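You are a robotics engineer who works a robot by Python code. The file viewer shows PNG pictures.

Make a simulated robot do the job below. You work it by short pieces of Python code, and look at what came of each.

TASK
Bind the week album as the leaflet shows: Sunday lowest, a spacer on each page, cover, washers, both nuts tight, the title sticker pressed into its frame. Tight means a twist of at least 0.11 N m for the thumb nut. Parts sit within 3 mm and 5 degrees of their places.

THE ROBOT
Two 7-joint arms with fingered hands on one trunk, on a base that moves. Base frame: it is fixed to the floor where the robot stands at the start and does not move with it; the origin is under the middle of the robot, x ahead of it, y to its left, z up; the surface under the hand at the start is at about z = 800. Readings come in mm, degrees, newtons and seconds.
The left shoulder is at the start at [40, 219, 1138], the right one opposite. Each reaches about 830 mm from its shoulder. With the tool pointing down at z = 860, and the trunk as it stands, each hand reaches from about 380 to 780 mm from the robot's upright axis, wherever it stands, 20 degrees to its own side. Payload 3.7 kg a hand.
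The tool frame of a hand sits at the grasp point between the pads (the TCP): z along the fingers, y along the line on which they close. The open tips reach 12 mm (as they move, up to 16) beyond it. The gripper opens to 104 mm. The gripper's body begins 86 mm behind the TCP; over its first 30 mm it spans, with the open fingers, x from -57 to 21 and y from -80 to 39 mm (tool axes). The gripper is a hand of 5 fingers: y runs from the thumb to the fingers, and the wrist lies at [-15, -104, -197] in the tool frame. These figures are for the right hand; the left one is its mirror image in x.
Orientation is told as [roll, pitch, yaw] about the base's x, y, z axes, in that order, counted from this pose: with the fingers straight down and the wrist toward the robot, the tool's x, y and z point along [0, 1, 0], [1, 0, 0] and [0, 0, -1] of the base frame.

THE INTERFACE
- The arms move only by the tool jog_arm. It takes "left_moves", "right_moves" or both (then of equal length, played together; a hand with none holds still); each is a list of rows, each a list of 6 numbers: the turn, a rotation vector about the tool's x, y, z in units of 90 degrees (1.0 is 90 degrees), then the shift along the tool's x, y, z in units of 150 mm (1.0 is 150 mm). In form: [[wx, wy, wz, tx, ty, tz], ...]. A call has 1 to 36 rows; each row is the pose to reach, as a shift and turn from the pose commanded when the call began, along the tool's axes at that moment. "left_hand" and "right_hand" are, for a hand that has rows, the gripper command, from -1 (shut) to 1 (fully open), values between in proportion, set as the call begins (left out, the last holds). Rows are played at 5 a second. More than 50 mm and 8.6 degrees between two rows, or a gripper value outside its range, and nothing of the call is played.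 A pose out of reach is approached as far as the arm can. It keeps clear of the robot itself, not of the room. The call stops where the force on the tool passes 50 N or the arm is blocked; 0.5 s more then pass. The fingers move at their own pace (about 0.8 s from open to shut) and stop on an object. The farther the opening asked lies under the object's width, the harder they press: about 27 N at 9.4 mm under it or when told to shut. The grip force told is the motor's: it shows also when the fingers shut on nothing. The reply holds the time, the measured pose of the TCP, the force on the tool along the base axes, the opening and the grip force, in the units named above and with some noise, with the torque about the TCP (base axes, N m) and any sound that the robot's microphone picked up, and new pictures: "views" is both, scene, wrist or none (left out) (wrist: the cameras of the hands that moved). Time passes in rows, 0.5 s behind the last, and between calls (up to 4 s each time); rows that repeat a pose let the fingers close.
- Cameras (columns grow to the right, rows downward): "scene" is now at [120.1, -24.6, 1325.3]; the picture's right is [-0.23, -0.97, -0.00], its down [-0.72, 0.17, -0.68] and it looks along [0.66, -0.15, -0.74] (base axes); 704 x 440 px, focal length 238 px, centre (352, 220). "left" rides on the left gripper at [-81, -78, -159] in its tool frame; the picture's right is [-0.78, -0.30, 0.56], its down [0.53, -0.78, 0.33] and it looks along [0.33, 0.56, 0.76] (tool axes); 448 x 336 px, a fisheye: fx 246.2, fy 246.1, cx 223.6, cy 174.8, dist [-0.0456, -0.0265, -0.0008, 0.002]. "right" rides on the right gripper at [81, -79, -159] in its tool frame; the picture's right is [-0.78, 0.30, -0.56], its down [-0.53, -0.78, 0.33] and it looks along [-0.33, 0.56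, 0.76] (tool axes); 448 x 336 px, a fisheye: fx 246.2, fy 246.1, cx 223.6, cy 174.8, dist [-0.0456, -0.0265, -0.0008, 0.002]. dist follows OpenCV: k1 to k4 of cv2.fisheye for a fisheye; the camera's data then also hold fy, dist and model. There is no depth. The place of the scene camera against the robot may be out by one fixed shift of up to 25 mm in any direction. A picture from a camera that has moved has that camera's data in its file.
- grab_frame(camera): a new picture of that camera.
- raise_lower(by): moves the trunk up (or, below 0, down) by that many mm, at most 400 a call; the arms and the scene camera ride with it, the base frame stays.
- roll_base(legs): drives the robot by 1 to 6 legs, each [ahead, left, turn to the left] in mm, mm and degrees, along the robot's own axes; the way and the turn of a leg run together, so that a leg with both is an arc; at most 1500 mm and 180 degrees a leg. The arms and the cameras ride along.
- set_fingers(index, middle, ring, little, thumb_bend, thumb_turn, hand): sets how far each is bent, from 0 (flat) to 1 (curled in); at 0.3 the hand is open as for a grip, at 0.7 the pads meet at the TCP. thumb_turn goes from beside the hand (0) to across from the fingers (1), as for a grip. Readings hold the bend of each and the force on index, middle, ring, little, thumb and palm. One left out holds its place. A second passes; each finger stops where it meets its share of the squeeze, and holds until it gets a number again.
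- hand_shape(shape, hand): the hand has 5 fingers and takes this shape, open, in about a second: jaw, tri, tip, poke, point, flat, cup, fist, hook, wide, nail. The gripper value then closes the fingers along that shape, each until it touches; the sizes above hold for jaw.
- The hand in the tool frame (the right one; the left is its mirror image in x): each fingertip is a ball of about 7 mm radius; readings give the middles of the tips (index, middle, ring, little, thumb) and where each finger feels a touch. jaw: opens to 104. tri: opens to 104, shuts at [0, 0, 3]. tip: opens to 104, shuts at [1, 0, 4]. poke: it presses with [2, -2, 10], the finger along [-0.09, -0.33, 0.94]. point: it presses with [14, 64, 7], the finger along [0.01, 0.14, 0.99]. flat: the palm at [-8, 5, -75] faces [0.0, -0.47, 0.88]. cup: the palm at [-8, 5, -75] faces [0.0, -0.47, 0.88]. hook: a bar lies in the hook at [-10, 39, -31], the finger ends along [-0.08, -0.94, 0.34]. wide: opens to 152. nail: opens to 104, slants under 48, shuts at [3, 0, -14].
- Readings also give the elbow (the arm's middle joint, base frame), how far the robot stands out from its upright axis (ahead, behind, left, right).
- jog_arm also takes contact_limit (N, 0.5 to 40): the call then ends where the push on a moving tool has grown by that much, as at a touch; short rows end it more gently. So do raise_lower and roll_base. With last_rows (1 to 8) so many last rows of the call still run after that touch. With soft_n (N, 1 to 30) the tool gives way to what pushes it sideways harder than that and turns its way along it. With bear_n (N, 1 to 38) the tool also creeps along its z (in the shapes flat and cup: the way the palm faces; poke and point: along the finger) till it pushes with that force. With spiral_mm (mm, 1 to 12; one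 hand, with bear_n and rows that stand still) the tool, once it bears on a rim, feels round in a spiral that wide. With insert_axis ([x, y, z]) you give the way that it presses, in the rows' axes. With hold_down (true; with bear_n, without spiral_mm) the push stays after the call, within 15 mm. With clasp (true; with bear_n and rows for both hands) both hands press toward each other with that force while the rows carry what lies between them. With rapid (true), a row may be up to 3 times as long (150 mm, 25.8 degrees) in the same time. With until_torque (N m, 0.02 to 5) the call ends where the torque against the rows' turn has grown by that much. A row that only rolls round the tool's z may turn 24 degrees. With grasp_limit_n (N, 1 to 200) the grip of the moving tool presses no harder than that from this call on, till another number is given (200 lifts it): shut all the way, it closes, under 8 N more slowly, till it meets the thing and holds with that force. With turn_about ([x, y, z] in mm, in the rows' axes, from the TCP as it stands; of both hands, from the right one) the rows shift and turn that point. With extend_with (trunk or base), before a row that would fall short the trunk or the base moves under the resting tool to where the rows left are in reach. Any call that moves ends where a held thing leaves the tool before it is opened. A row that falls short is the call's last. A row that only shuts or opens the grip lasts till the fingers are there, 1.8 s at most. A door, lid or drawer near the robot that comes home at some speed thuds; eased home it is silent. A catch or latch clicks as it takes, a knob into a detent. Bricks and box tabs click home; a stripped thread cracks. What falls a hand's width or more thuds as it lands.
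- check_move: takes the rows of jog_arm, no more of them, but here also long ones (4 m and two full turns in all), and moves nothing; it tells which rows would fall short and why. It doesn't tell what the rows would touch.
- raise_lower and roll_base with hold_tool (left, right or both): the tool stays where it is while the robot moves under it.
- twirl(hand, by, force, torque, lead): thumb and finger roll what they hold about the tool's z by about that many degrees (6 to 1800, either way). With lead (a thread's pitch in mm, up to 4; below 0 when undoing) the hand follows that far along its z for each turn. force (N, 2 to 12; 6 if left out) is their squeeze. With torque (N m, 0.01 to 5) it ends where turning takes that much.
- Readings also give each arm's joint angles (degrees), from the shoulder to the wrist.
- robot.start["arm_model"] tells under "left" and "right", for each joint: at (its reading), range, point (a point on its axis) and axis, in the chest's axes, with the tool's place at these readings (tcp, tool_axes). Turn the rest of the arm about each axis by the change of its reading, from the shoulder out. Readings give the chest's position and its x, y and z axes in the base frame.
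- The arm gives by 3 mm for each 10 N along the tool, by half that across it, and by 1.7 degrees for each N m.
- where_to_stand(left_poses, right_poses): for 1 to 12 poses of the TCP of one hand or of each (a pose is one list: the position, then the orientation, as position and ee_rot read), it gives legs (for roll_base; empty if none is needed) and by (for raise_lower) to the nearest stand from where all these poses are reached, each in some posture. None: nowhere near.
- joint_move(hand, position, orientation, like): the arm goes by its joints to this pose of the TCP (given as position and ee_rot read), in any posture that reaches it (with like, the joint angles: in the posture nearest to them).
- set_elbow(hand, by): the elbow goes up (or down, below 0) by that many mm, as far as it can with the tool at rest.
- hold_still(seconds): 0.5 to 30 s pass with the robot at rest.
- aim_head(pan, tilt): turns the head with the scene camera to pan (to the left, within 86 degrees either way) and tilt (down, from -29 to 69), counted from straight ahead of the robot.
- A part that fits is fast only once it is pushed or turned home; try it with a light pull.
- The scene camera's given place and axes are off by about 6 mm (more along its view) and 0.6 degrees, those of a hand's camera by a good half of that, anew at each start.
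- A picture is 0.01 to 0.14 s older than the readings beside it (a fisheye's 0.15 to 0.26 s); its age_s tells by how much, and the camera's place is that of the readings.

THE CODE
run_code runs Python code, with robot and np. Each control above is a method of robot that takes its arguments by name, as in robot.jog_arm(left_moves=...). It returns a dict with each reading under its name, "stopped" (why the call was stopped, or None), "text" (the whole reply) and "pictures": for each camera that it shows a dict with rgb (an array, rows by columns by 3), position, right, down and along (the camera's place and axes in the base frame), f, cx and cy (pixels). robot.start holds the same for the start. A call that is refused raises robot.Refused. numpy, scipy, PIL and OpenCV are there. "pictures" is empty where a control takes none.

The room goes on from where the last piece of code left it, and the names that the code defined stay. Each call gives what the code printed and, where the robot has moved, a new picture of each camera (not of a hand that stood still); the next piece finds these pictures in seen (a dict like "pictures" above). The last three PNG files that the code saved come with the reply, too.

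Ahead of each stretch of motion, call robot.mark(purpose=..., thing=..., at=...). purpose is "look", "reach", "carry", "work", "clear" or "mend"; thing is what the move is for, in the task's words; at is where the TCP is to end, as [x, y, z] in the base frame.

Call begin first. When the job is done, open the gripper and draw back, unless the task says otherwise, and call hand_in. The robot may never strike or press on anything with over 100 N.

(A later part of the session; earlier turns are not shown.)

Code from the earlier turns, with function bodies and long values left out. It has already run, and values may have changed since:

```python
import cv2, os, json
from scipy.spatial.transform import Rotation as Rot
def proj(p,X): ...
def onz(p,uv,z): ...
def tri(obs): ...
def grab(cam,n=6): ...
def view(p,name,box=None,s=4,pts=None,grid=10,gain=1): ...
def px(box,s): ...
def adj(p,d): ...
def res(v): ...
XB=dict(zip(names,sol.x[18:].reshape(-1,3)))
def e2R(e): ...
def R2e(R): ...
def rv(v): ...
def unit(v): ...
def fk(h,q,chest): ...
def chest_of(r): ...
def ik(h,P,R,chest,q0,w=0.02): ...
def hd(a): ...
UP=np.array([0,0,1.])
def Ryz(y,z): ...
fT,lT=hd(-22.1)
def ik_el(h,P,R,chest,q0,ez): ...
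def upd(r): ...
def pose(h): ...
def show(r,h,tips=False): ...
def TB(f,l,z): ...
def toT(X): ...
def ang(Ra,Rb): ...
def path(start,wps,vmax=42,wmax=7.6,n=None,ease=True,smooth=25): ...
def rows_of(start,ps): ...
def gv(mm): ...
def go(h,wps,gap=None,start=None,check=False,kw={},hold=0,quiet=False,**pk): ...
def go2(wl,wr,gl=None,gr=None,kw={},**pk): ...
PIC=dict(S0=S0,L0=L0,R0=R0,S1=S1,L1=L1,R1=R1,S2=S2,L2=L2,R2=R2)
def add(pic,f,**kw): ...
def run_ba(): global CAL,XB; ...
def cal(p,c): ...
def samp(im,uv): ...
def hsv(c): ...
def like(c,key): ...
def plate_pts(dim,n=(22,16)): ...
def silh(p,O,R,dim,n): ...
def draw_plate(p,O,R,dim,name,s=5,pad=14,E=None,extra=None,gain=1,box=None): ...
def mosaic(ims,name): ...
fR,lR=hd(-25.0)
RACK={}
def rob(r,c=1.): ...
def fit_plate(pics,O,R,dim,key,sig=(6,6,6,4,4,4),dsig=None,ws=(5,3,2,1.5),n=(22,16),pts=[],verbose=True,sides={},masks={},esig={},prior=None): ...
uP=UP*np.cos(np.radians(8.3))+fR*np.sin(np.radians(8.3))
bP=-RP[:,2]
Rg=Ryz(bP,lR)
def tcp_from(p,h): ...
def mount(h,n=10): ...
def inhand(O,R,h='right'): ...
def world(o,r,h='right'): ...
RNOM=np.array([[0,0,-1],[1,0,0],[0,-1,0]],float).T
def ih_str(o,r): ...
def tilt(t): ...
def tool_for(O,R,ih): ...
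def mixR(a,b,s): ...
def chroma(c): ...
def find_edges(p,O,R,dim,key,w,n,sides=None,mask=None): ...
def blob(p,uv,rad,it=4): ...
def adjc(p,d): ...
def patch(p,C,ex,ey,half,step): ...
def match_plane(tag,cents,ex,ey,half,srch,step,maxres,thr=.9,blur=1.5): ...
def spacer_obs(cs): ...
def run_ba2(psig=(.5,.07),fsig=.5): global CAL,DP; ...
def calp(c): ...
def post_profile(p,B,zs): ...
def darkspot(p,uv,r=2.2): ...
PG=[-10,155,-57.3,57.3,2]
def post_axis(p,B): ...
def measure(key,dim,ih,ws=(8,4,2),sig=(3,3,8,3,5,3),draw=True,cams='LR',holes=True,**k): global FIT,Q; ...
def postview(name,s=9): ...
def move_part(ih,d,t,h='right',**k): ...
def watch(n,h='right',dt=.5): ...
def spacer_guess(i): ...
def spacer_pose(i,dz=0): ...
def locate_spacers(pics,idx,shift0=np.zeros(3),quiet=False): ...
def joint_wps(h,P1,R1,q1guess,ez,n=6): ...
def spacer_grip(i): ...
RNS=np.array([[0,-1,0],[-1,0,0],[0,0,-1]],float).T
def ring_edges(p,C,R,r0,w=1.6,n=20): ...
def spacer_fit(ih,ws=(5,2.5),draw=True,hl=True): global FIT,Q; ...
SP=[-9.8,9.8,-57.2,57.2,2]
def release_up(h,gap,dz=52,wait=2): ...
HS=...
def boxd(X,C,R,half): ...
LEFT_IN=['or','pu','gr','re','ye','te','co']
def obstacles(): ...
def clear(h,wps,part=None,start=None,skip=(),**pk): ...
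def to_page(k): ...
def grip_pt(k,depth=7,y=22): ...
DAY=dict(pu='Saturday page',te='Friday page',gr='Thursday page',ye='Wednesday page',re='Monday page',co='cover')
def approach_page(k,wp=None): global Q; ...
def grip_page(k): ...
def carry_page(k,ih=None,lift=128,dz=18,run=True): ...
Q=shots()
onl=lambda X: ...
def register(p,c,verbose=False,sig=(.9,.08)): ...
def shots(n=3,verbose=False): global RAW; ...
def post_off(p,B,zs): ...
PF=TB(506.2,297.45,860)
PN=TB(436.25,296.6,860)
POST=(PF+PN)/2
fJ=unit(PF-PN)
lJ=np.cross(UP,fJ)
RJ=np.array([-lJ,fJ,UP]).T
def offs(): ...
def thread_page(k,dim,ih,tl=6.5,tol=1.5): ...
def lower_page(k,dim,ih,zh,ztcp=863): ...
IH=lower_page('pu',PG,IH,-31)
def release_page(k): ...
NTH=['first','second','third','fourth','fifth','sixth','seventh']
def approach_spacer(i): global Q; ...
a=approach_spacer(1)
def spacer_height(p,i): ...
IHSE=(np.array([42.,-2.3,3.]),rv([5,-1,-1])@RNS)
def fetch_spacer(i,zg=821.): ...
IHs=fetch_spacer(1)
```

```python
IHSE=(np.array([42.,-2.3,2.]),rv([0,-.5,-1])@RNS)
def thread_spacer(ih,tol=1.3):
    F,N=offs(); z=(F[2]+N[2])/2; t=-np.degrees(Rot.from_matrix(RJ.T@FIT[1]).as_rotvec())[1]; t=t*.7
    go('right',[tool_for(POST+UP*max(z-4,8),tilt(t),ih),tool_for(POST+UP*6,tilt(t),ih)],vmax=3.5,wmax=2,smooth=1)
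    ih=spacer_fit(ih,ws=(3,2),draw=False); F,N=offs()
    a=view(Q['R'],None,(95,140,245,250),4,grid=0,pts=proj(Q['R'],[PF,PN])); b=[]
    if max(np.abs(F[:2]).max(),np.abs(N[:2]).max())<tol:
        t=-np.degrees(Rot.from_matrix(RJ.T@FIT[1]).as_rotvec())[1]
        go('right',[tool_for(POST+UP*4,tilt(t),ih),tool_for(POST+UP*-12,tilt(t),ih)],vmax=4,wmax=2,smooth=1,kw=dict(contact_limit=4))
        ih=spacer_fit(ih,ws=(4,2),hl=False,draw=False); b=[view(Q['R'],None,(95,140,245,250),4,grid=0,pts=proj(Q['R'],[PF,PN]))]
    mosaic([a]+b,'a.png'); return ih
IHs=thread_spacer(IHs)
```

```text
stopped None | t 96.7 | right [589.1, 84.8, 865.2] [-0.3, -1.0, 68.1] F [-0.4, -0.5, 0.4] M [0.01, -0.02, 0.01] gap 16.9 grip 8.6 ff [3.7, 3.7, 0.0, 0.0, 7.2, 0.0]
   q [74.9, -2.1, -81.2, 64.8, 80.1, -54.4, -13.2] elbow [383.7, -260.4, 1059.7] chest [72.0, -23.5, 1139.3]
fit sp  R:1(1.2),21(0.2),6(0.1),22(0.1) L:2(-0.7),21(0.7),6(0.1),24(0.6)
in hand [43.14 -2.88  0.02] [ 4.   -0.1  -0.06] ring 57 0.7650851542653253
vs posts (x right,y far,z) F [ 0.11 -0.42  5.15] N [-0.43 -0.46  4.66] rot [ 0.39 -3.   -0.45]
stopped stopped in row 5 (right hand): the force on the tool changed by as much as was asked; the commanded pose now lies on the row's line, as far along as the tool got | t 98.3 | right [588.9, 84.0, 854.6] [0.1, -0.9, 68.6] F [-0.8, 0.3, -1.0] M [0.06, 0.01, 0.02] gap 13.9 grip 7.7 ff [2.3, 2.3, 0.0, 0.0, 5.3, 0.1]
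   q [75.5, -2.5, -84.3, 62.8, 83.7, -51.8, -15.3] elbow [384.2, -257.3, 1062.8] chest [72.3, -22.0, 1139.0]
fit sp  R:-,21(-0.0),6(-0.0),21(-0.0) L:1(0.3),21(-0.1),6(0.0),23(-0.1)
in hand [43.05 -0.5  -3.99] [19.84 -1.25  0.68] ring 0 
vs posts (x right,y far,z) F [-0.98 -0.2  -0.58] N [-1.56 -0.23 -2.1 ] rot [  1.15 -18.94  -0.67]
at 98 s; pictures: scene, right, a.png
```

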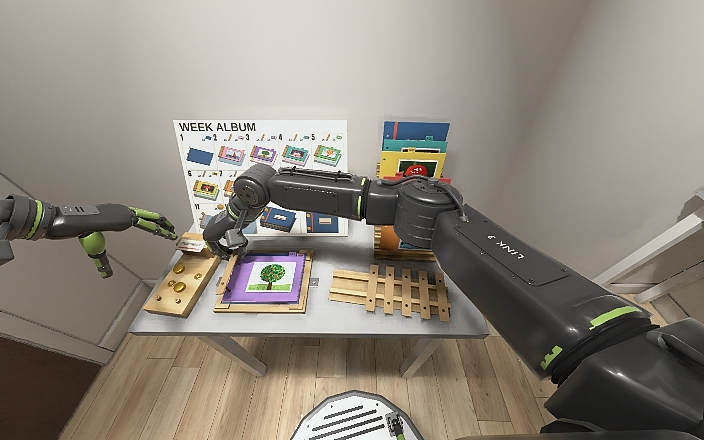

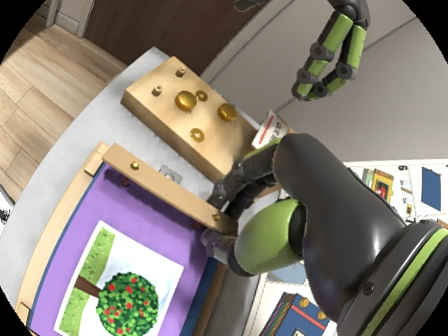

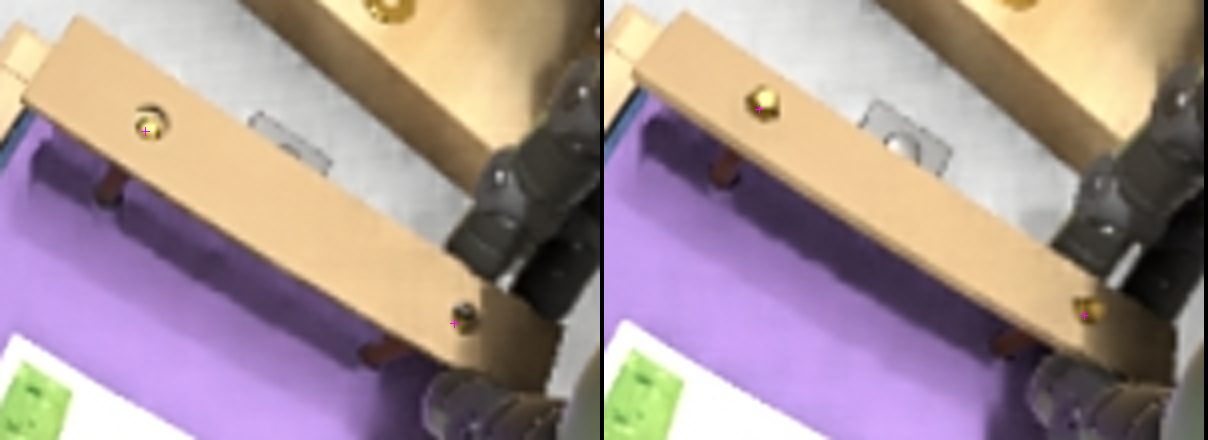

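```python
robot.mark(purpose='mend',thing='second spacer',at=[float(x) for x in tool_for(POST-UP*10,tilt(5),IHs)[0]])
r=go('right',[tool_for(POST+UP*-1,tilt(6),IHs),tool_for(POST+UP*-10,tilt(5),IHs)],vmax=2.5,wmax=3,smooth=1,kw=dict(contact_limit=3)); print(r['right_fingertips'],r.get('right_touch'))
IHs=spacer_fit(IHs,ws=(4,2),hl=False)
```

```text
stopped None | t 100.8 | right [590.1, 83.6, 846.2] [1.2, -14.9, 68.8] F [-0.1, 3.2, -0.3] M [-0.01, -0.01, 0.02] gap 11.0 grip 8.3 ff [2.5, 1.7, 0.1, 0.1, 2.2, 0.0]
   q [67.2, 4.6, -79.4, 69.6, 84.7, -40.2, -22.7] elbow [367.1, -296.4, 1023.4] chest [72.3, -21.7, 1139.0]
[[9.3, 10.9, 4.2], [-10.1, 9.7, 2.6], [-25.5, -4.5, -65.3], [-37.5, -5.8, -70.6], [-0.3, -6.7, 1.2]] [[9.2, 9.1, -2.9], [-8.4, 8.1, -2.0], None, None, [1.5, -7.3, -10.0]]
fit sp  R:-,17(-0.0),5(-0.1),21(-0.1) L:1(-2.0),21(-0.0),6(0.0),2(-1.0)
in hand [44.15 -2.17 -9.11] [ 5.22 -1.5   0.68] ring 0 
vs posts (x right,y far,z) F [ 3.22  0.18 -4.57] N [ 2.64  0.14 -4.76] rot [ 0.2   9.67 -0.46]
at 101 s; pictures: scene, right, a.png
```

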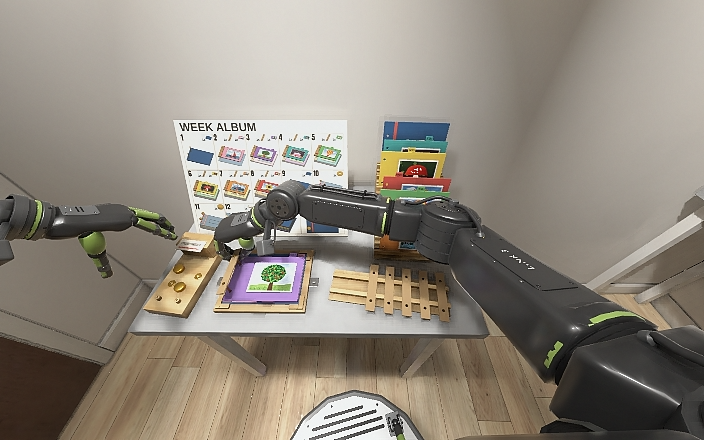

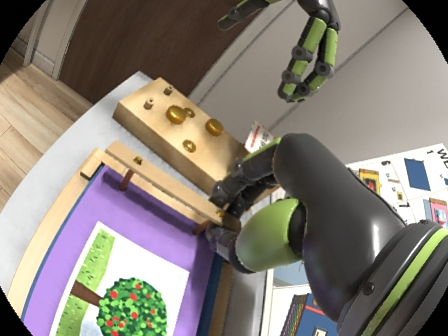

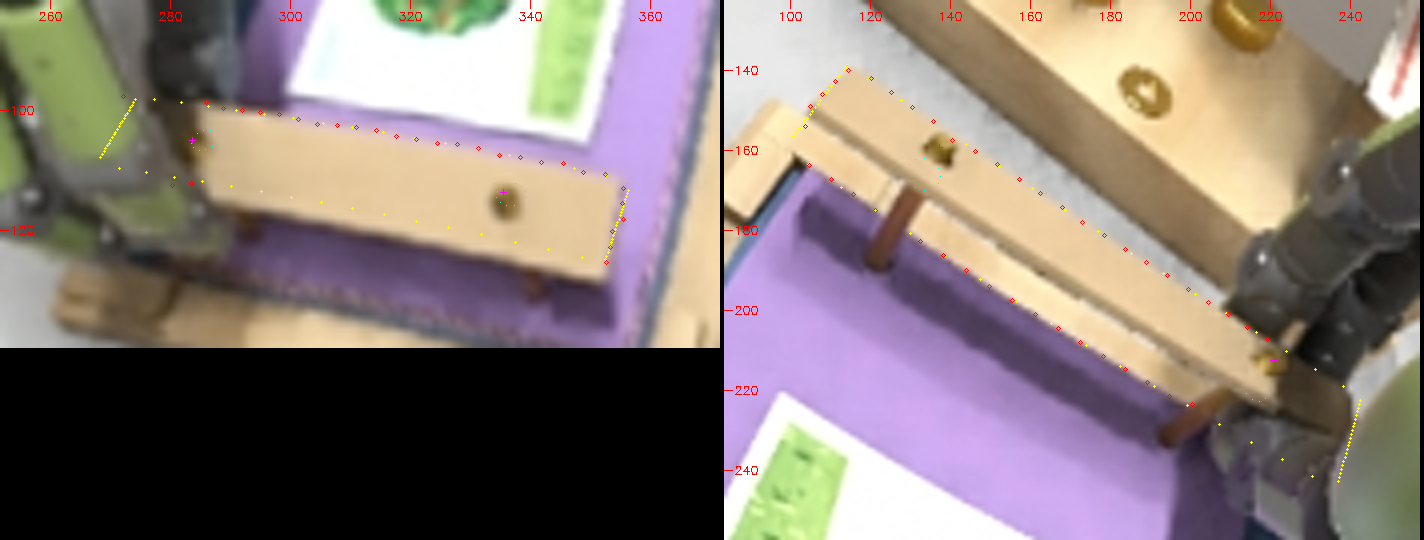

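```python
r=upd(robot.jog_arm(right_moves=[[0]*6]*3,right_hand=gv(28))); show(r,'right',True); print(r.get('right_touch'))
Q=shots(2); mosaic([postview(None,7),view(Q['R'],None,(95,130,255,250),4,grid=0,pts=proj(Q['R'],[PF,PN]))],'a.png')
```

```text
stopped None | t 102.3 | right [589.4, 83.4, 846.6] [1.2, -15.0, 68.8] F [-0.7, -0.3, 0.1] M [-0.01, 0.02, 0.0] gap 29.1 grip 0.1 ff [0.1, 0.0, 0.0, 0.0, 0.0, 0.1]
   q [67.2, 4.7, -79.5, 69.7, 84.6, -40.1, -22.6] elbow [367.1, -296.4, 1023.4] chest [72.2, -22.2, 1139.0]
   tips [[8.9, 20.7, 4.0], [-9.1, 20.9, 3.8], [-25.3, -7.0, -56.1], [-36.7, -8.0, -61.4], [-1.5, -21.7, 3.7]] bend [0.59, 0.59, 0.95, 0.96, 0.58, 1.0]
None
at 102 s; pictures: scene, right, a.png
```

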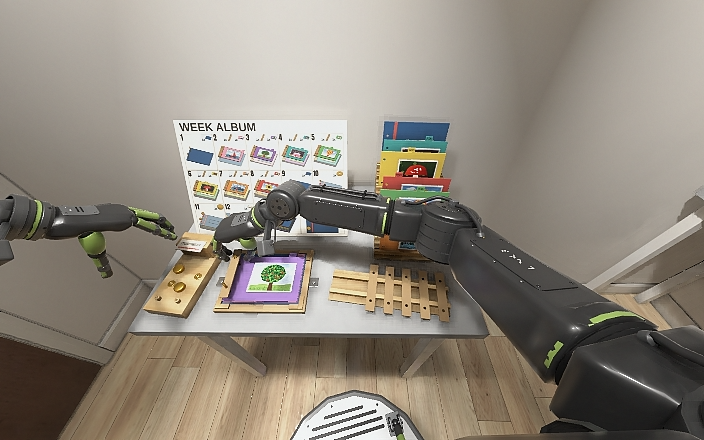

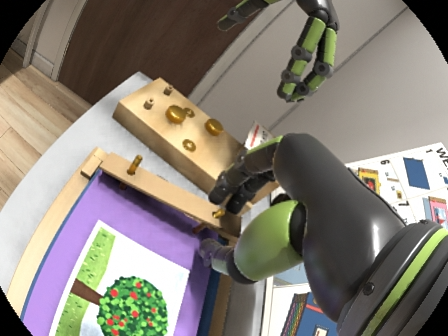

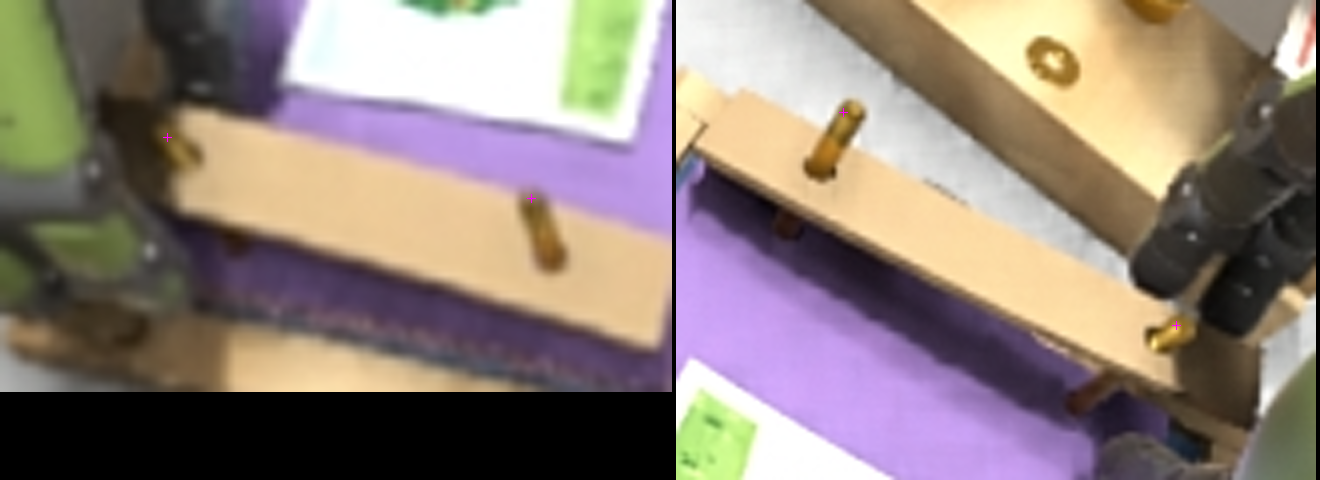

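```python
pics=dict(R=Q['R'],L=Q['L'])
def on_posts(O,R): return [*(RJ.T@(O-POST))[:2]/.5]
best=None
O,R,dim,E=fit_plate(pics,POST-UP*14,RJ@rv([7,-10,0]),SP,'sp',sig=(1,1,5,4,10,.5),ws=(5,3,1.5),n=(6,24),prior=on_posts); FIT=(O,R,dim,E)
print(offs(),np.degrees(Rot.from_matrix(RJ.T@R).as_rotvec()))
mosaic([draw_plate(Q[c],O,R,dim,None,E=E[c],s=s,pad=10,gain=1.2) for c,s in (('L',5),('R',4))],'a.png')
```

```text
fit sp  R:2(-0.4),21(0.1),5(0.4),21(-0.0) L:-,20(0.2),5(-0.5),20(0.1)
(array([-0.5 , -0.34, -5.33]), array([ -0.97,   0.48, -16.33])) [  8.97 -10.89  -1.25]
at 102 s; pictures: a.png
```

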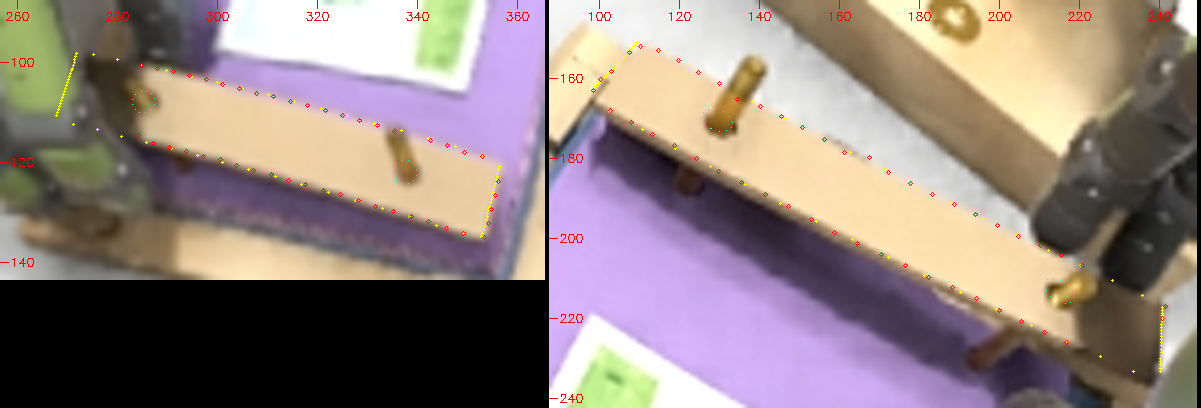

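```python
Rdn=Ryz(lJ,-UP); P,R=pose('right'); A=POST+fJ*46; A[2]=877
robot.mark(purpose='mend',thing='second spacer',at=[float(x) for x in A-UP*30])
r=go('right',[(P+UP*18,R),(A,mixR(R,Rdn,.75))],vmax=10,wmax=5,smooth=4)
P,R=pose('right'); B=A-UP*30+lJ*0
rows=[[0.]*6]*2+rows_of((P,R),path((P,R),[(A-UP*3,Rdn),(B,Rdn)],vmax=4,wmax=3,smooth=1))
r=upd(robot.jog_arm(right_moves=rows,right_hand=gv(6),contact_limit=4)); show(r,'right',True); print(r.get('right_touch'))
Q=shots(2); mosaic([postview(None,7),view(Q['R'],None,(95,130,255,250),4,grid=0,pts=proj(Q['R'],[PF,PN]))],'a.png')
```

```text
stopped None | t 104.0 | right [592.8, 81.9, 877.5] [0.4, -3.6, 68.9] F [-0.1, -0.6, -0.1] M [-0.03, 0.01, -0.01] gap 29.2 grip 0.0 ff [0.1, 0.1, 0.0, 0.0, 0.0, 0.0]
   q [75.7, -0.7, -81.2, 64.9, 84.1, -52.3, -16.3] elbow [384.9, -267.9, 1066.9] chest [72.4, -22.0, 1139.0]
stopped None | t 107.6 | right [589.6, 81.8, 844.9] [0.2, 0.0, 68.5] F [-0.5, 0.0, 0.2] M [0.03, 0.0, 0.01] gap 6.7 grip 0.0 ff [0.1, 0.1, 0.0, 0.0, 0.1, 0.0]
   q [74.9, -2.9, -84.7, 61.7, 83.5, -52.0, -15.9] elbow [384.4, -256.1, 1058.7] chest [72.4, -21.9, 1139.3]
   tips [[7.5, 9.8, 3.9], [-8.9, 9.6, 3.8], [-24.7, -6.4, -54.5], [-36.7, -8.0, -61.4], [0.5, -10.9, 2.5]] bend [0.68, 0.68, 0.95, 0.96, 0.67, 1.0]
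None
at 108 s; pictures: scene, right, a.png
```

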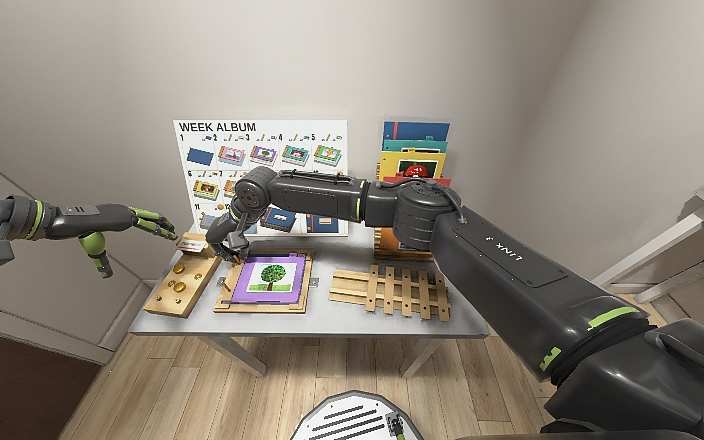

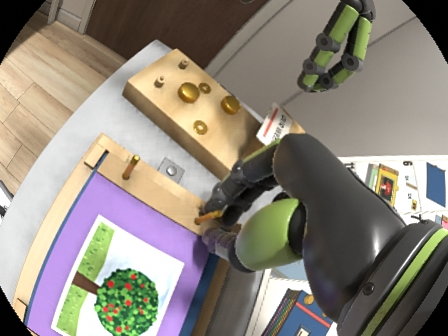

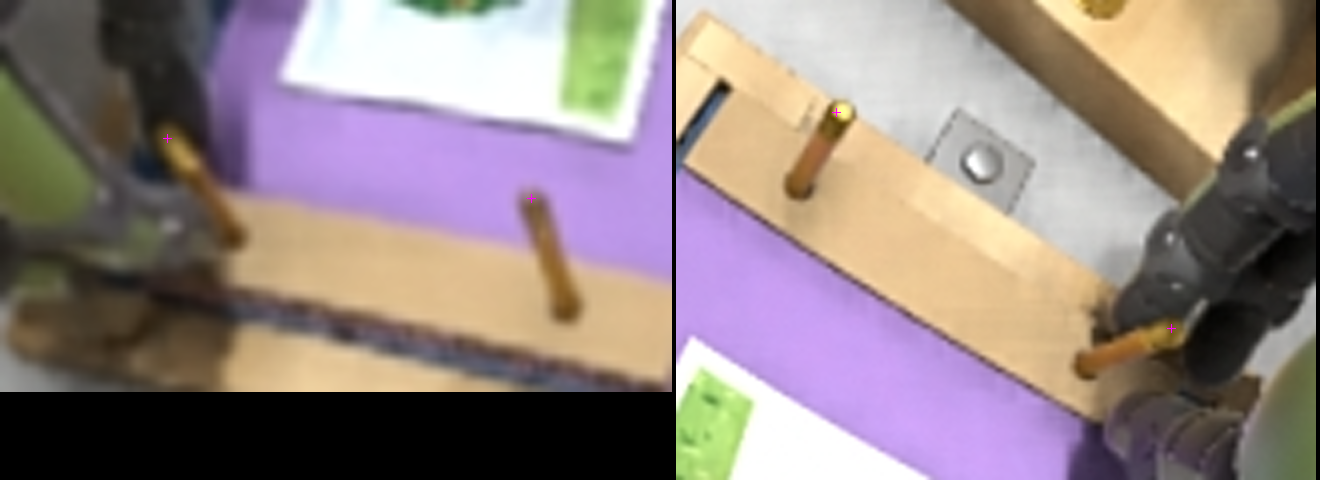

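```python
pics=dict(R=Q['R'],L=Q['L']); PIC['R11']=RAW['R']; Q11=Q
O,R,dim,E=fit_plate(pics,POST-UP*36,RJ,SP,'sp',sig=(1,1,5,2,2,.5),ws=(3,1.5),n=(6,24),prior=on_posts); FIT=(O,R,dim,E)
print(offs(),np.degrees(Rot.from_matrix(RJ.T@R).as_rotvec()))
for c in 'RL':
    for nm,B in (('F',PF),('N',PN)): print(c,nm,[round(post_off(Q[c],B,z)[0],2) for z in (np.arange(826,838,1.5),np.arange(838,850,1.5),np.arange(850,861,1.5))],toT(unit(np.cross(UP,B-Q[c]['position'])))[:2])
def unwrap(p,B,s=14):
    side=unit(np.cross(UP,B-p['position'])); xs=np.arange(-7,7,1/s); zs=np.arange(870,830,-1/s); gx,gz=np.meshgrid(xs,zs)
    X=np.r_[B[:2],0]+gx[...,None]*side+gz[...,None]*UP; uv=proj(p,X.reshape(-1,3)).reshape(*gx.shape,2).astype(np.float32)
    im=cv2.remap(p['rgb'],uv[...,0],uv[...,1],cv2.INTER_CUBIC)
    for z in (865,860,855,850): cv2.line(im,(0,(870-z)*s),(10,(870-z)*s),(255,0,0),1)
    for x in (-2.5,0,2.5): cv2.line(im,(int((7+x)*s),0),(int((7+x)*s),12),(255,0,0),1); cv2.line(im,(int((7+x)*s),540),(int((7+x)*s),560),(255,0,0),1)
    return im
mosaic([unwrap(p,B) for p in (Q['R'],calp('R6'),Q['L']) for B in (PF,PN)],'a.png')
```

```text
fit sp  R:-,22(-0.2),6(0.0),14(-0.3) L:2(-0.7),19(0.0),6(0.1),21(0.1)
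(array([ -0.02,   0.77, -34.49]), array([  0.14,   0.74, -35.48])) [0.81 3.26 0.15]
R F [nan, nan, nan] [-0.75  0.66]
R N [nan, np.float64(-0.71), np.float64(-0.53)] [-1.   -0.03]
L F [nan, np.float64(-0.14), nan] [0.64 0.76]
L N [np.float64(0.24), nan, np.float64(0.1)] [0.83 0.55]
at 108 s; pictures: a.png
```

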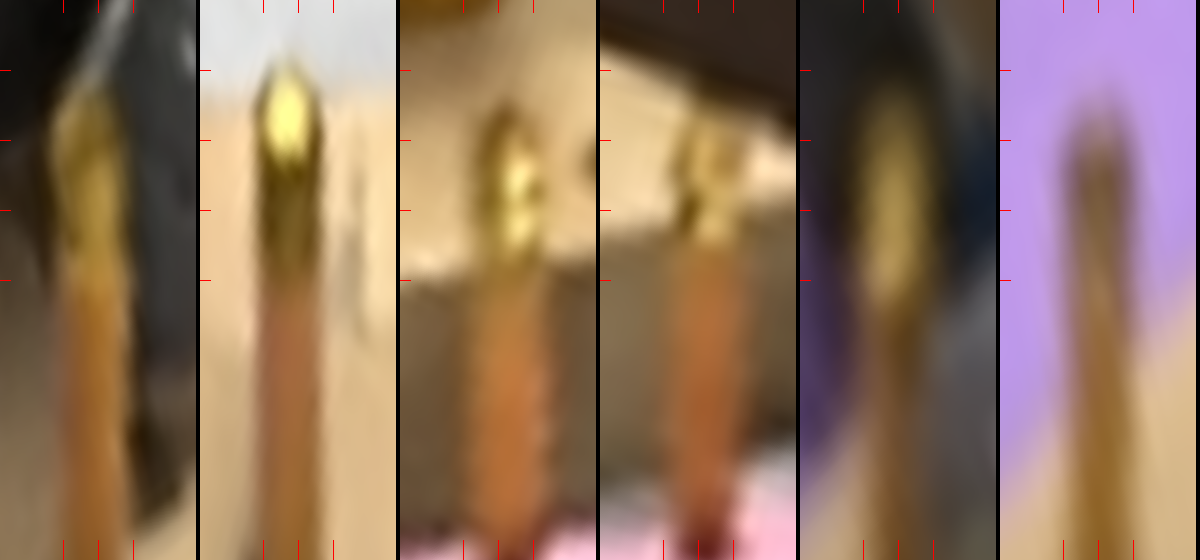

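```python
STACK=[825.]
def post_edges(p,B,part=None,zlo=None):
    side=unit(np.cross(UP,B-p['position'])); zs=np.arange((zlo or STACK[0])+1,857,.7); keep=[]
    for z in zs:
        X=np.r_[B[:2],z]; ok=True
        if part is not None:
            O,R,d=part; a=R.T@(X-O); b=R.T@(p['position']-O)
            for zz in (0,-d[4]):
                if (a[2]-zz)*(b[2]-zz)<0:
                    c=a+(b-a)*(zz-a[2])/(b[2]-a[2]); ok&=not(d[0]-2.5<c[0]<d[1]+2.5 and d[2]-2.5<c[1]<d[3]+2.5)
        if ok: keep.append(z)
    if len(keep)<6: return None
    xs=np.arange(-5.5,5.51,.1); gx,gz=np.meshgrid(xs,keep); X=np.r_[B[:2],0]+gx[...,None]*side+gz[...,None]*UP
    uv=proj(p,X.reshape(-1,3)).reshape(*gx.shape,2).astype(np.float32); im=cv2.remap(p['rgb'].astype(np.float32),uv[...,0],uv[...,1],cv2.INTER_CUBIC)
    im=cv2.GaussianBlur(im,(0,0),2.5,sigmaY=1); g=np.linalg.norm(np.gradient(im,axis=1),axis=-1); out=[]
    for row,z in zip(g,keep):
        sc=np.minimum(row[:-50],row[50:]); j=sc[12:-12].argmax()+12
        l=j-6+row[j-6:j+7].argmax(); r_=j+44+row[j+44:j+57].argmax()
        if min(row[l],row[r_])>2 and 43<r_-l<58 and max(row[l],row[r_])<3*min(row[l],row[r_]): out.append(((xs[l]+xs[r_])/2,z))
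    if len(out)<5: return None
    o=np.array(out); m=np.median(o[:,0])
    if np.median(np.abs(o[:,0]-m))>.25: return None
    X=np.r_[B[:2],np.median(o[:,1])]
    return m,len(out),side,X
def tie_posts(p,part=None,verbose=True,nm=''):
    ob=[e for e in (post_edges(p,B,part) for B in (PF,PN)) if e]
    if not ob: print(' tie',nm,'none'); return p
    A=np.array([e[2] for e in ob]); b=np.array([e[0] for e in ob]); d=np.linalg.solve(A.T@A/.2**2+np.eye(3)/.5**2,A.T@b/.2**2)
    if verbose: print(' tie',nm,[(round(e[0],2),e[1]) for e in ob],'shift',(RJ.T@-d).round(2))
    q=dict(p); q['position']=p['position']-d; return q
for nm,p in [('R11',Q11['R']),('L11',Q11['L']),('L2',calp('L2')),('R7',calp('R7')),('R8',calp('R8')),('R6',calp('R6'))]:
    print(nm,[(round(e[0],2),e[1],toT(e[2])[:2]) if e else None for e in (post_edges(p,B,None,828) for B in (PF,PN))])
P,R=pose('right'); robot.mark(purpose='clear',thing='second spacer',at=[float(x) for x in P+UP*40])
def to_page(k,up=True):
    G=grip_pt(k); P,R=pose('right'); g=toT(G); zc=max(965,g[2]+5)
    return [(np.r_[P[:2],884],R),(TB(495,200,935),mixR(R,Rg,.2)),(TB(470+max(0,g[0]-600)*.3,-150,zc),mixR(R,Rg,.7)),(TB(min(g[0]-40,540+max(0,g[0]-600)*.6),-290,max(g[2]+15,945)),mixR(R,Rg,.95)),(G-lR*62+UP*3,Rg),(G-lR*24,Rg)]
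wp=to_page('te'); clear('right',wp,smooth=14); go('right',wp,check=True,smooth=14)
```

```text
R11 [(np.float64(-0.6), 20, array([-0.75,  0.66])), (np.float64(-0.7), 37, array([-1.  , -0.03]))]
L11 [(np.float64(-0.55), 6, array([0.64, 0.76])), (np.float64(0.15), 34, array([0.83, 0.55]))]
L2 [(np.float64(0.05), 28, array([0.64, 0.77])), (np.float64(-0.2), 29, array([0.83, 0.55]))]
R7 [(np.float64(-0.13), 30, array([-0.92,  0.38])), (np.float64(-0.3), 26, array([-0.98,  0.19]))]
R8 [(np.float64(-0.1), 26, array([-0.96,  0.27])), (np.float64(-0.45), 27, array([-1.  ,  0.05]))]
R6 [(np.float64(0.7), 33, array([-0.98, -0.21])), (np.float64(0.35), 9, array([-0.91, -0.42]))]
23 rows; clearance (mm,row,point): {'posts': (5.1, 0, 0), 'or': (13.0, 13, 11), 'ye': (12.0, 22, 2), 'te': (12.0, 22, 1), 'co': (11.4, 22, 1)}
23 every row is in reach
right fingertips at the last pose, as now bent (base frame): [[628.0, -510.0, 981.0], [626.0, -509.0, 964.0], [583.0, -554.0, 951.0], [578.0, -559.0, 940.0], [607.0, -501.0, 976.0]]
at 108 s; pictures: scene
```

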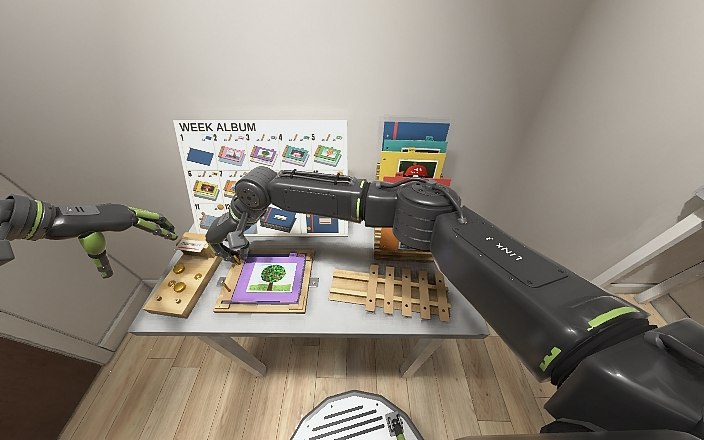

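```python
def approach_page(k,wp=None):
    global Q
    G=grip_pt(k); robot.mark(purpose='reach',thing=DAY[k],at=[float(x) for x in G])
    r=go('right',wp or to_page(k),gap=11,smooth=14)
    Q=dict(R=cal(grab('right',2),'R'),S=cal(grab('scene',2),'S')); O0,R0_,d=RACK[k][:3]
    pics=dict(R=Q['R'],S=Q['S'],R1=calp('R1'),R0=calp('R0'))
    O,R,d,E=fit_plate(pics,O0,R0_,d,k,sig=(2,2,2,.7,.5,.2),sides={c:(0,1,3) for c in pics},ws=(3,1.5),esig=dict(S=1.,R0=1.,R1=1.))
    RACK[k]=(O,R,d,E); G2=grip_pt(k); P,Rt=pose('right'); print('grip point moved',toT(G2-G),'to go (tool)',Rt.T@(G2-P))
    view(Q['R'],'a.png',(140,150,280,280),3,grid=0,gain=1.4,pts=proj(Q['R'],[O+R@[d[1],y,-1] for y in (-30,0,22,40,d[3])]+[P+Rt@t for t in np.array(r['right_fingertips'])[[0,1,4]]]))
    return np.linalg.norm(G2-G)
dm=approach_page('te',wp)
```

```text
stopped None | t 113.3 | right [616.2, -509.4, 973.7] [90.1, 8.1, -25.0] F [-0.1, -0.5, -0.2] M [0.03, 0.01, -0.01] gap 10.5 grip 0.1 ff [0.0, 0.1, 0.0, 0.0, 0.0, 0.0]
   q [35.1, 48.0, -11.1, 54.5, 127.6, -56.1, 12.9] elbow [179.4, -499.0, 977.1] chest [70.5, -24.5, 1140.0]
fit te  R:19(0.2),3(0.0),-,9(0.0) S:19(-0.6),4(-0.3),-,4(-1.3) R1:19(-0.7),6(0.1),-,6(0.2) R0:16(-0.6),-,-,5(0.2)
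grip point moved [-1.77 -0.2  -1.07] to go (tool) [-1.97 -2.   24.72]
at 113 s; pictures: scene, right, a.png
```

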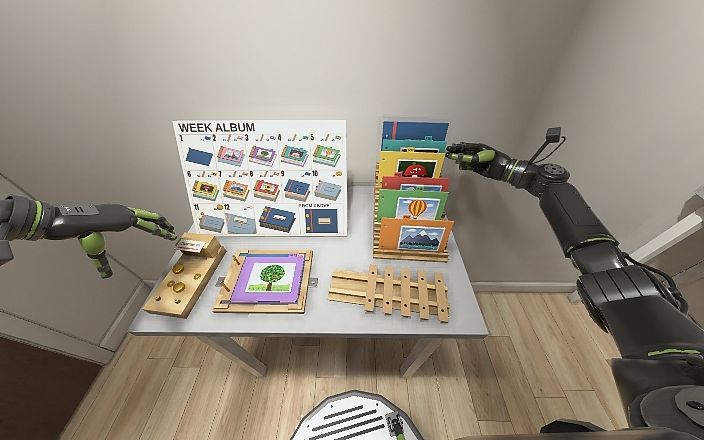

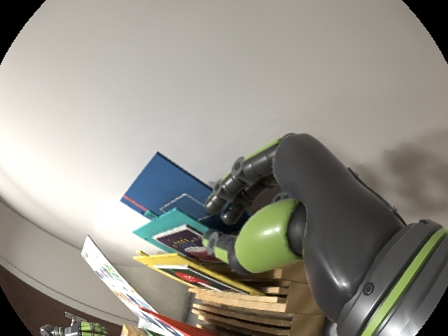

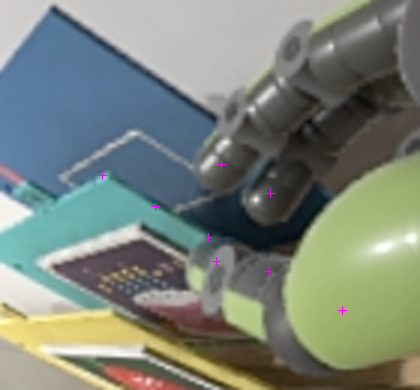

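```python
IHE=(np.array([-27.,-1.5,147.5]),rv([.3,-1.,0])@RNOM)
def carry_page(k,ih=None,lift=128,dz=16,fwd=0,run=True):
    ih=ih or IHE; Pp,Rpl=tool_for(POST+UP*dz,tilt(6),ih); P,R=pose('right'); A=P+uP*lift-fR*fwd; a=toT(A)
    wp=[(A,R),(TB(a[0]*.55+500*.45,-125,max(a[2]+8,1030)),mixR(R,Rpl,.55)),(TB(500,75,960),mixR(R,Rpl,.95)),(Pp+UP*14,Rpl),(Pp,Rpl)]
    if k in LEFT_IN: LEFT_IN.remove(k)
    clear('right',wp[1:],start=wp[0],part=(ih,RACK[k][2]),vmax=36)
    if not run: return wp
    robot.mark(purpose='carry',thing=DAY[k],at=[float(x) for x in Pp])
    ps=[(P+uP*4,R),(P+uP*15,R)]; ps+=path(ps[-1],wp,vmax=36)
    r=upd(robot.jog_arm(right_moves=rows_of((P,R),ps))); show(r,'right'); print(r['right_fingertips'])
    return r
def measure(key,dim,ih,ws=(8,4,2),sig=(3,3,8,3,5,3),draw=True,holes=True,tie=True,**k):
    global Q,FIT
    Q=shots()
    O,R,dim,E=fit_plate(Q,*world(*ih),dim,key,sig=sig,ws=ws,verbose=False,esig=dict(S=1.2),**k); pts=[]
    if tie: Q['L']=tie_posts(Q['L'],(O,R,dim),nm='L')
    if holes:
        for y in (35,-35):
            u=proj(Q['L'],O+R@[0,y,-.7])[0]
            with np.errstate(all='ignore'): b=blob(Q['L'],u,3.2)
            if np.isfinite(b[0]).all() and np.linalg.norm(b[0]-u)<1.8 and b[2]>35: pts.append(('L',(0,y,-.7),b[0],.2))
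    O,R,dim,E=fit_plate(Q,O,R,dim,key,sig=sig,ws=(1.5,),pts=pts,esig=dict(S=1.2),**k); FIT=(O,R,dim,E)
    ih=inhand(O,R); print(ih_str(*ih),'hole res',[(proj(Q['L'],O+R@a)[0]-uv).round(2) for _,a,uv,_ in pts])
    print('vs posts F',offs()[0],'N',offs()[1],'rot',np.degrees(Rot.from_matrix(RJ.T@R).as_rotvec()))
    if draw: postview('a.png',6)
    return ih
if grip_page('te'):
    r=carry_page('te',fwd=8)
    IH=measure('te',PG,IHE,ws=(12,6,3,2))
```

```text
stopped stopped in row 6 (right hand): the force on the tool changed by as much as was asked; the commanded pose now lies on the row's line, as far along as the tool got | t 115.3 | right [622.8, -489.6, 973.0] [90.0, 8.1, -25.4] F [-3.9, 0.6, 0.5] M [0.02, 0.01, -0.06] gap 11.1 grip 0.0 ff [0.1, 3.9, 0.0, 0.0, 0.1, 0.0]
   q [33.2, 47.3, -11.6, 59.5, 126.1, -51.7, 15.3] elbow [177.8, -492.6, 970.4] chest [68.1, -24.5, 1140.4]
[None, [-8.0, 34.3, -6.2], None, None, None]
at 115 s; pictures: scene, right
```

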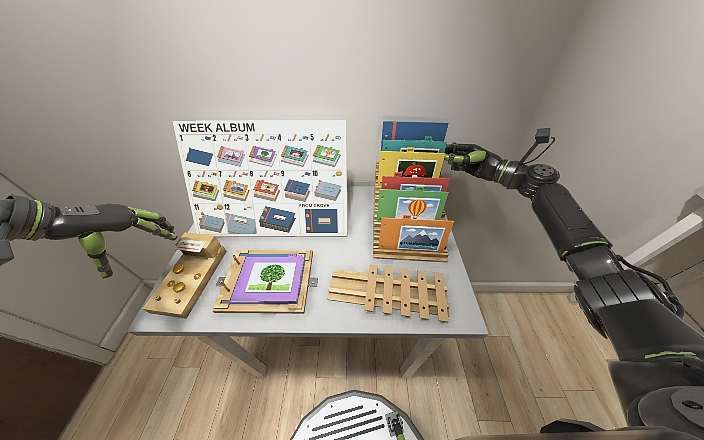

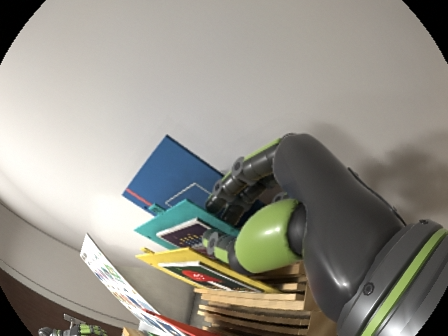

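```python
G=grip_pt('te'); P,R=pose('right'); print(R.T@(G-P))
Gs=G-bP*1.5
r=go('right',[(P-bP*1.5,Rg),(Gs,Rg)],gap=7,n=4,ease=False,smooth=1,kw=dict(contact_limit=4)); print(r.get('right_touch'),r['right_fingertips']); P,R=pose('right'); print(R.T@(G-P))
if (R.T@(G-P))[2]<2.5:
    r=upd(robot.jog_arm(right_moves=[[0]*6]*2,right_hand=-1,grasp_limit_n=12)); show(r,'right',True); print(r.get('right_touch'))
```

```text
[-0.9   0.24  3.99]
stopped None | t 116.6 | right [623.3, -485.1, 972.9] [89.9, 8.1, -24.9] F [-1.8, -0.5, 1.7] M [-0.04, 0.03, -0.01] gap 4.5 grip 1.2 ff [0.0, 2.8, 0.1, 0.0, 0.6, 0.0]
   q [33.3, 47.0, -11.7, 59.7, 125.9, -51.7, 15.4] elbow [178.3, -495.4, 967.6] chest [68.5, -24.8, 1140.4]
[None, [-8.4, 33.7, -9.2], None, None, [0.9, -1.0, 1.7]] [[7.9, 8.2, 3.3], [-9.0, 8.1, 3.0], [-25.2, -5.9, -63.3], [-35.5, -6.7, -68.9], [0.0, -8.3, 2.3]]
[-0.6   1.68 -0.3 ]
stopped None | t 118.2 | right [623.1, -484.6, 973.1] [89.9, 8.1, -24.8] F [0.7, -0.5, 0.8] M [0.0, -0.05, -0.04] gap 1.8 grip 11.8 ff [4.0, 5.5, 0.0, 0.0, 9.1, 0.0]
   q [33.0, 47.0, -11.6, 60.1, 125.9, -51.6, 15.4] elbow [179.1, -493.1, 969.5] chest [69.9, -25.5, 1139.3]
   tips [[8.0, 5.6, 3.6], [-9.9, 7.2, 2.4], [-24.2, -4.7, -65.2], [-37.0, -5.8, -69.9], [0.1, -6.0, 2.3]] bend [0.7, 0.7, 1.0, 1.0, 0.71, 1.0]
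[[7.6, 0.5, 3.9], [-10.2, 2.1, 3.5], None, None, [1.0, -0.2, 2.3]]
at 118 s; pictures: scene, right
```

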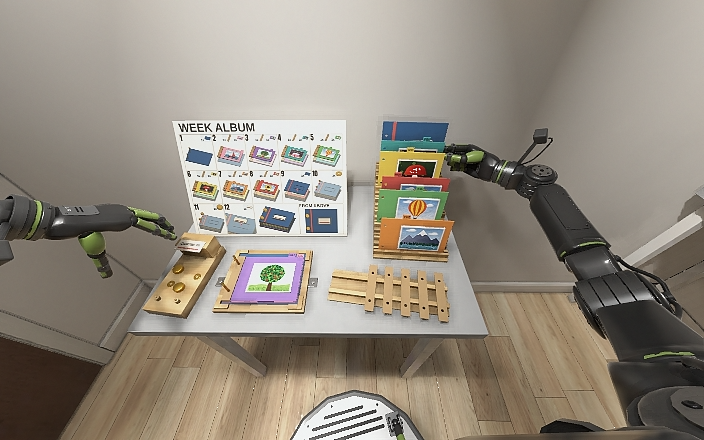

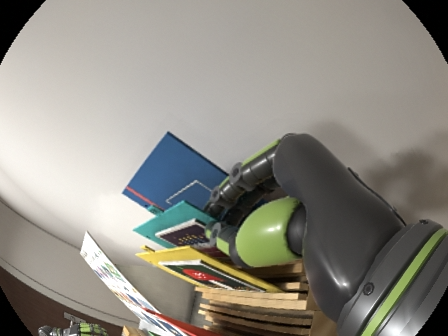

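```python
HS[3:5]=[[9,26,-14,8],[-9,26,-14,8]]
r=carry_page('te',fwd=9)
IH=measure('te',PG,IHE,ws=(12,6,3,2))
```

```text
19 rows; clearance (mm,row,point): {'ye': (14.3, 0, 30), 'posts': (13.7, 18, 38)}
stopped None | t 124.1 | right [516.5, -49.0, 891.0] [-1.0, 83.7, -113.0] F [0.4, 0.1, -0.2] M [0.0, -0.01, 0.05] gap 2.5 grip 11.9 ff [4.8, 4.7, 0.1, 0.1, 9.3, 0.0]
   q [49.0, 35.8, -63.0, 111.6, 69.8, -55.5, 166.4] elbow [256.1, -445.1, 972.6] chest [69.6, -24.1, 1139.9]
[[8.0, 5.6, 3.6], [-9.2, 7.0, 3.2], [-25.2, -5.1, -66.6], [-36.9, -6.3, -71.5], [0.1, -6.0, 2.3]]
 tie L [(np.float64(0.05), 7)] shift [ 0.02 -0.04  0.  ]
fit te  R:19(0.2),1(0.9),9(0.0),16(0.0) L:20(0.1),15(0.2),22(0.1),16(0.2) S:21(0.1),13(-0.2),22(0.3),16(0.6)
in hand: origin [-32.1   2.9 151.2] rot [-2.01 -2.37 -0.25] edge mid [-25.7  -2.5  -3.6] hole res [array([ 0.19, -0.14]), array([ 0.12, -0.11])]
vs posts F [-3.   -6.61 11.47] N [-0.82 -6.62 11.67] rot [-0.04 -8.3   1.79]
at 124 s; pictures: scene, right, a.png
```

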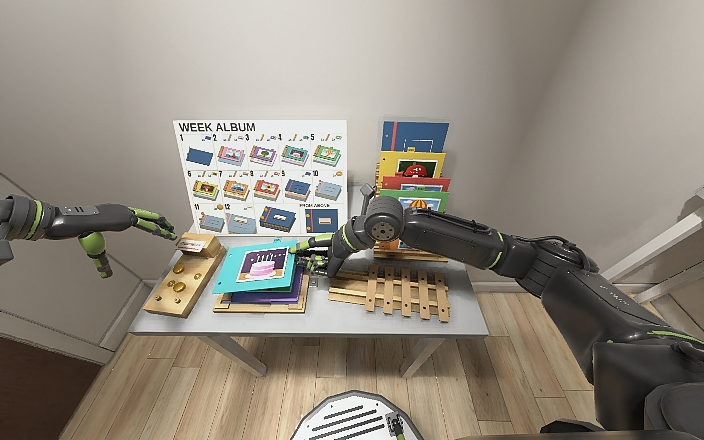

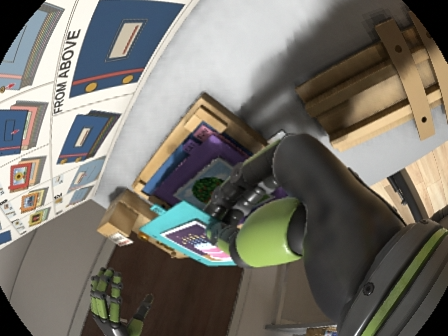

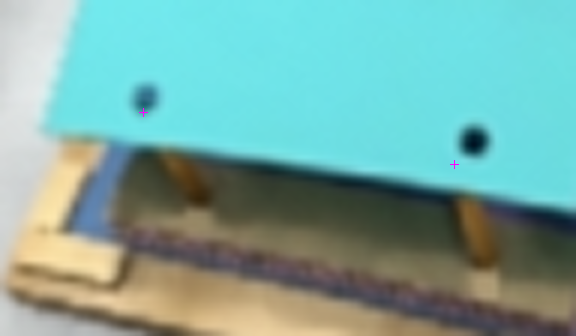

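```python
IH=thread_page('te',PG,IH,tl=7,tol=1.3)
```

```text
stopped None | t 125.5 | right [517.0, -52.2, 882.0] [-3.0, 84.9, -116.7] F [0.5, -0.1, -0.7] M [-0.03, -0.02, -0.02] gap 2.3 grip 12.0 ff [4.7, 4.3, 0.2, 0.0, 8.7, 0.0]
   q [46.6, 36.5, -62.9, 111.6, 67.9, -52.9, 166.8] elbow [247.6, -448.4, 967.0] chest [69.5, -24.1, 1139.9]
 tie L none
fit te  R:19(0.2),1(-0.0),9(-0.0),16(0.2) L:20(0.1),15(0.2),22(0.1),16(0.1) S:20(0.1),13(-0.2),22(0.3),16(0.4)
in hand: origin [-28.2   4.3 151.3] rot [-2.02 -1.12 -1.14] edge mid [-25.2  -1.2  -3.6] hole res [array([ 0.22, -0.01]), array([ 0.11, -0.05])]
vs posts F [0.56 3.41 4.91] N [-0.75  3.39  4.  ] rot [ 0.68 -7.12 -1.12]
at 126 s; pictures: scene, right, a.png
```

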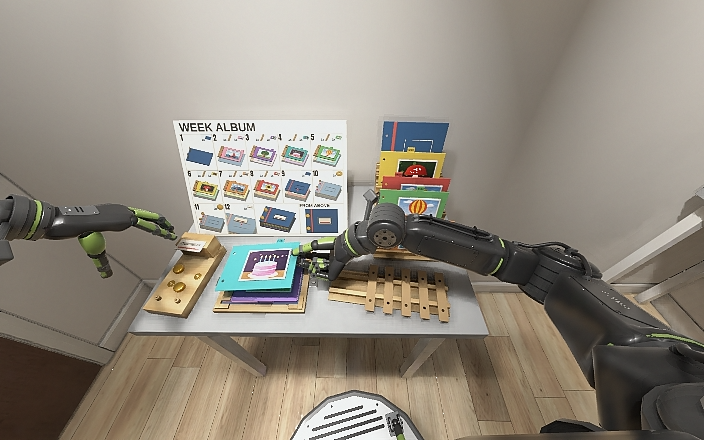

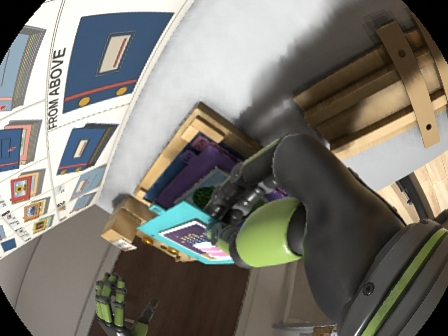

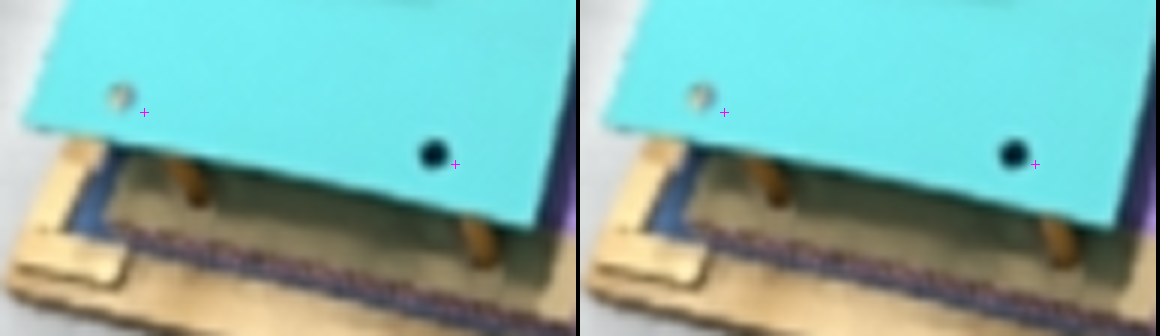

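```python
def settle_on(k,dim,ih,tl=7):
    go('right',[tool_for(POST+UP*4.5,tilt(tl),ih),tool_for(POST+UP*0,tilt(tl),ih)],vmax=1.6,wmax=.8,smooth=1)
    return measure(k,dim,ih,ws=(4,2),holes=False)
IH=settle_on('te',PG,IH)
```

```text
stopped None | t 127.0 | right [517.0, -50.5, 878.3] [-10.3, 85.0, -123.0] F [-0.1, 0.1, -0.8] M [-0.05, 0.0, 0.01] gap 2.3 grip 12.0 ff [4.8, 4.2, 0.1, 0.1, 8.7, 0.0]
   q [46.4, 36.4, -62.9, 110.5, 69.6, -52.5, 164.7] elbow [245.0, -448.1, 964.1] chest [69.6, -24.1, 1139.9]
 tie L [(np.float64(0.4), 9)] shift [ 0.19 -0.29  0.  ]
fit te  R:19(0.1),1(2.2),10(0.1),15(-0.1) L:20(0.0),15(0.1),22(0.2),16(0.1) S:22(0.6),12(0.1),22(-0.5),12(1.1)
in hand: origin [-27.5   2.2 149.7] rot [-0.96 -0.93 -1.19] edge mid [-25.   -0.4  -5.3] hole res []
vs posts F [0.25 0.78 3.79] N [-0.12  0.73  3.54] rot [ 0.18 -5.87 -0.31]
at 127 s; pictures: scene, right, a.png
```

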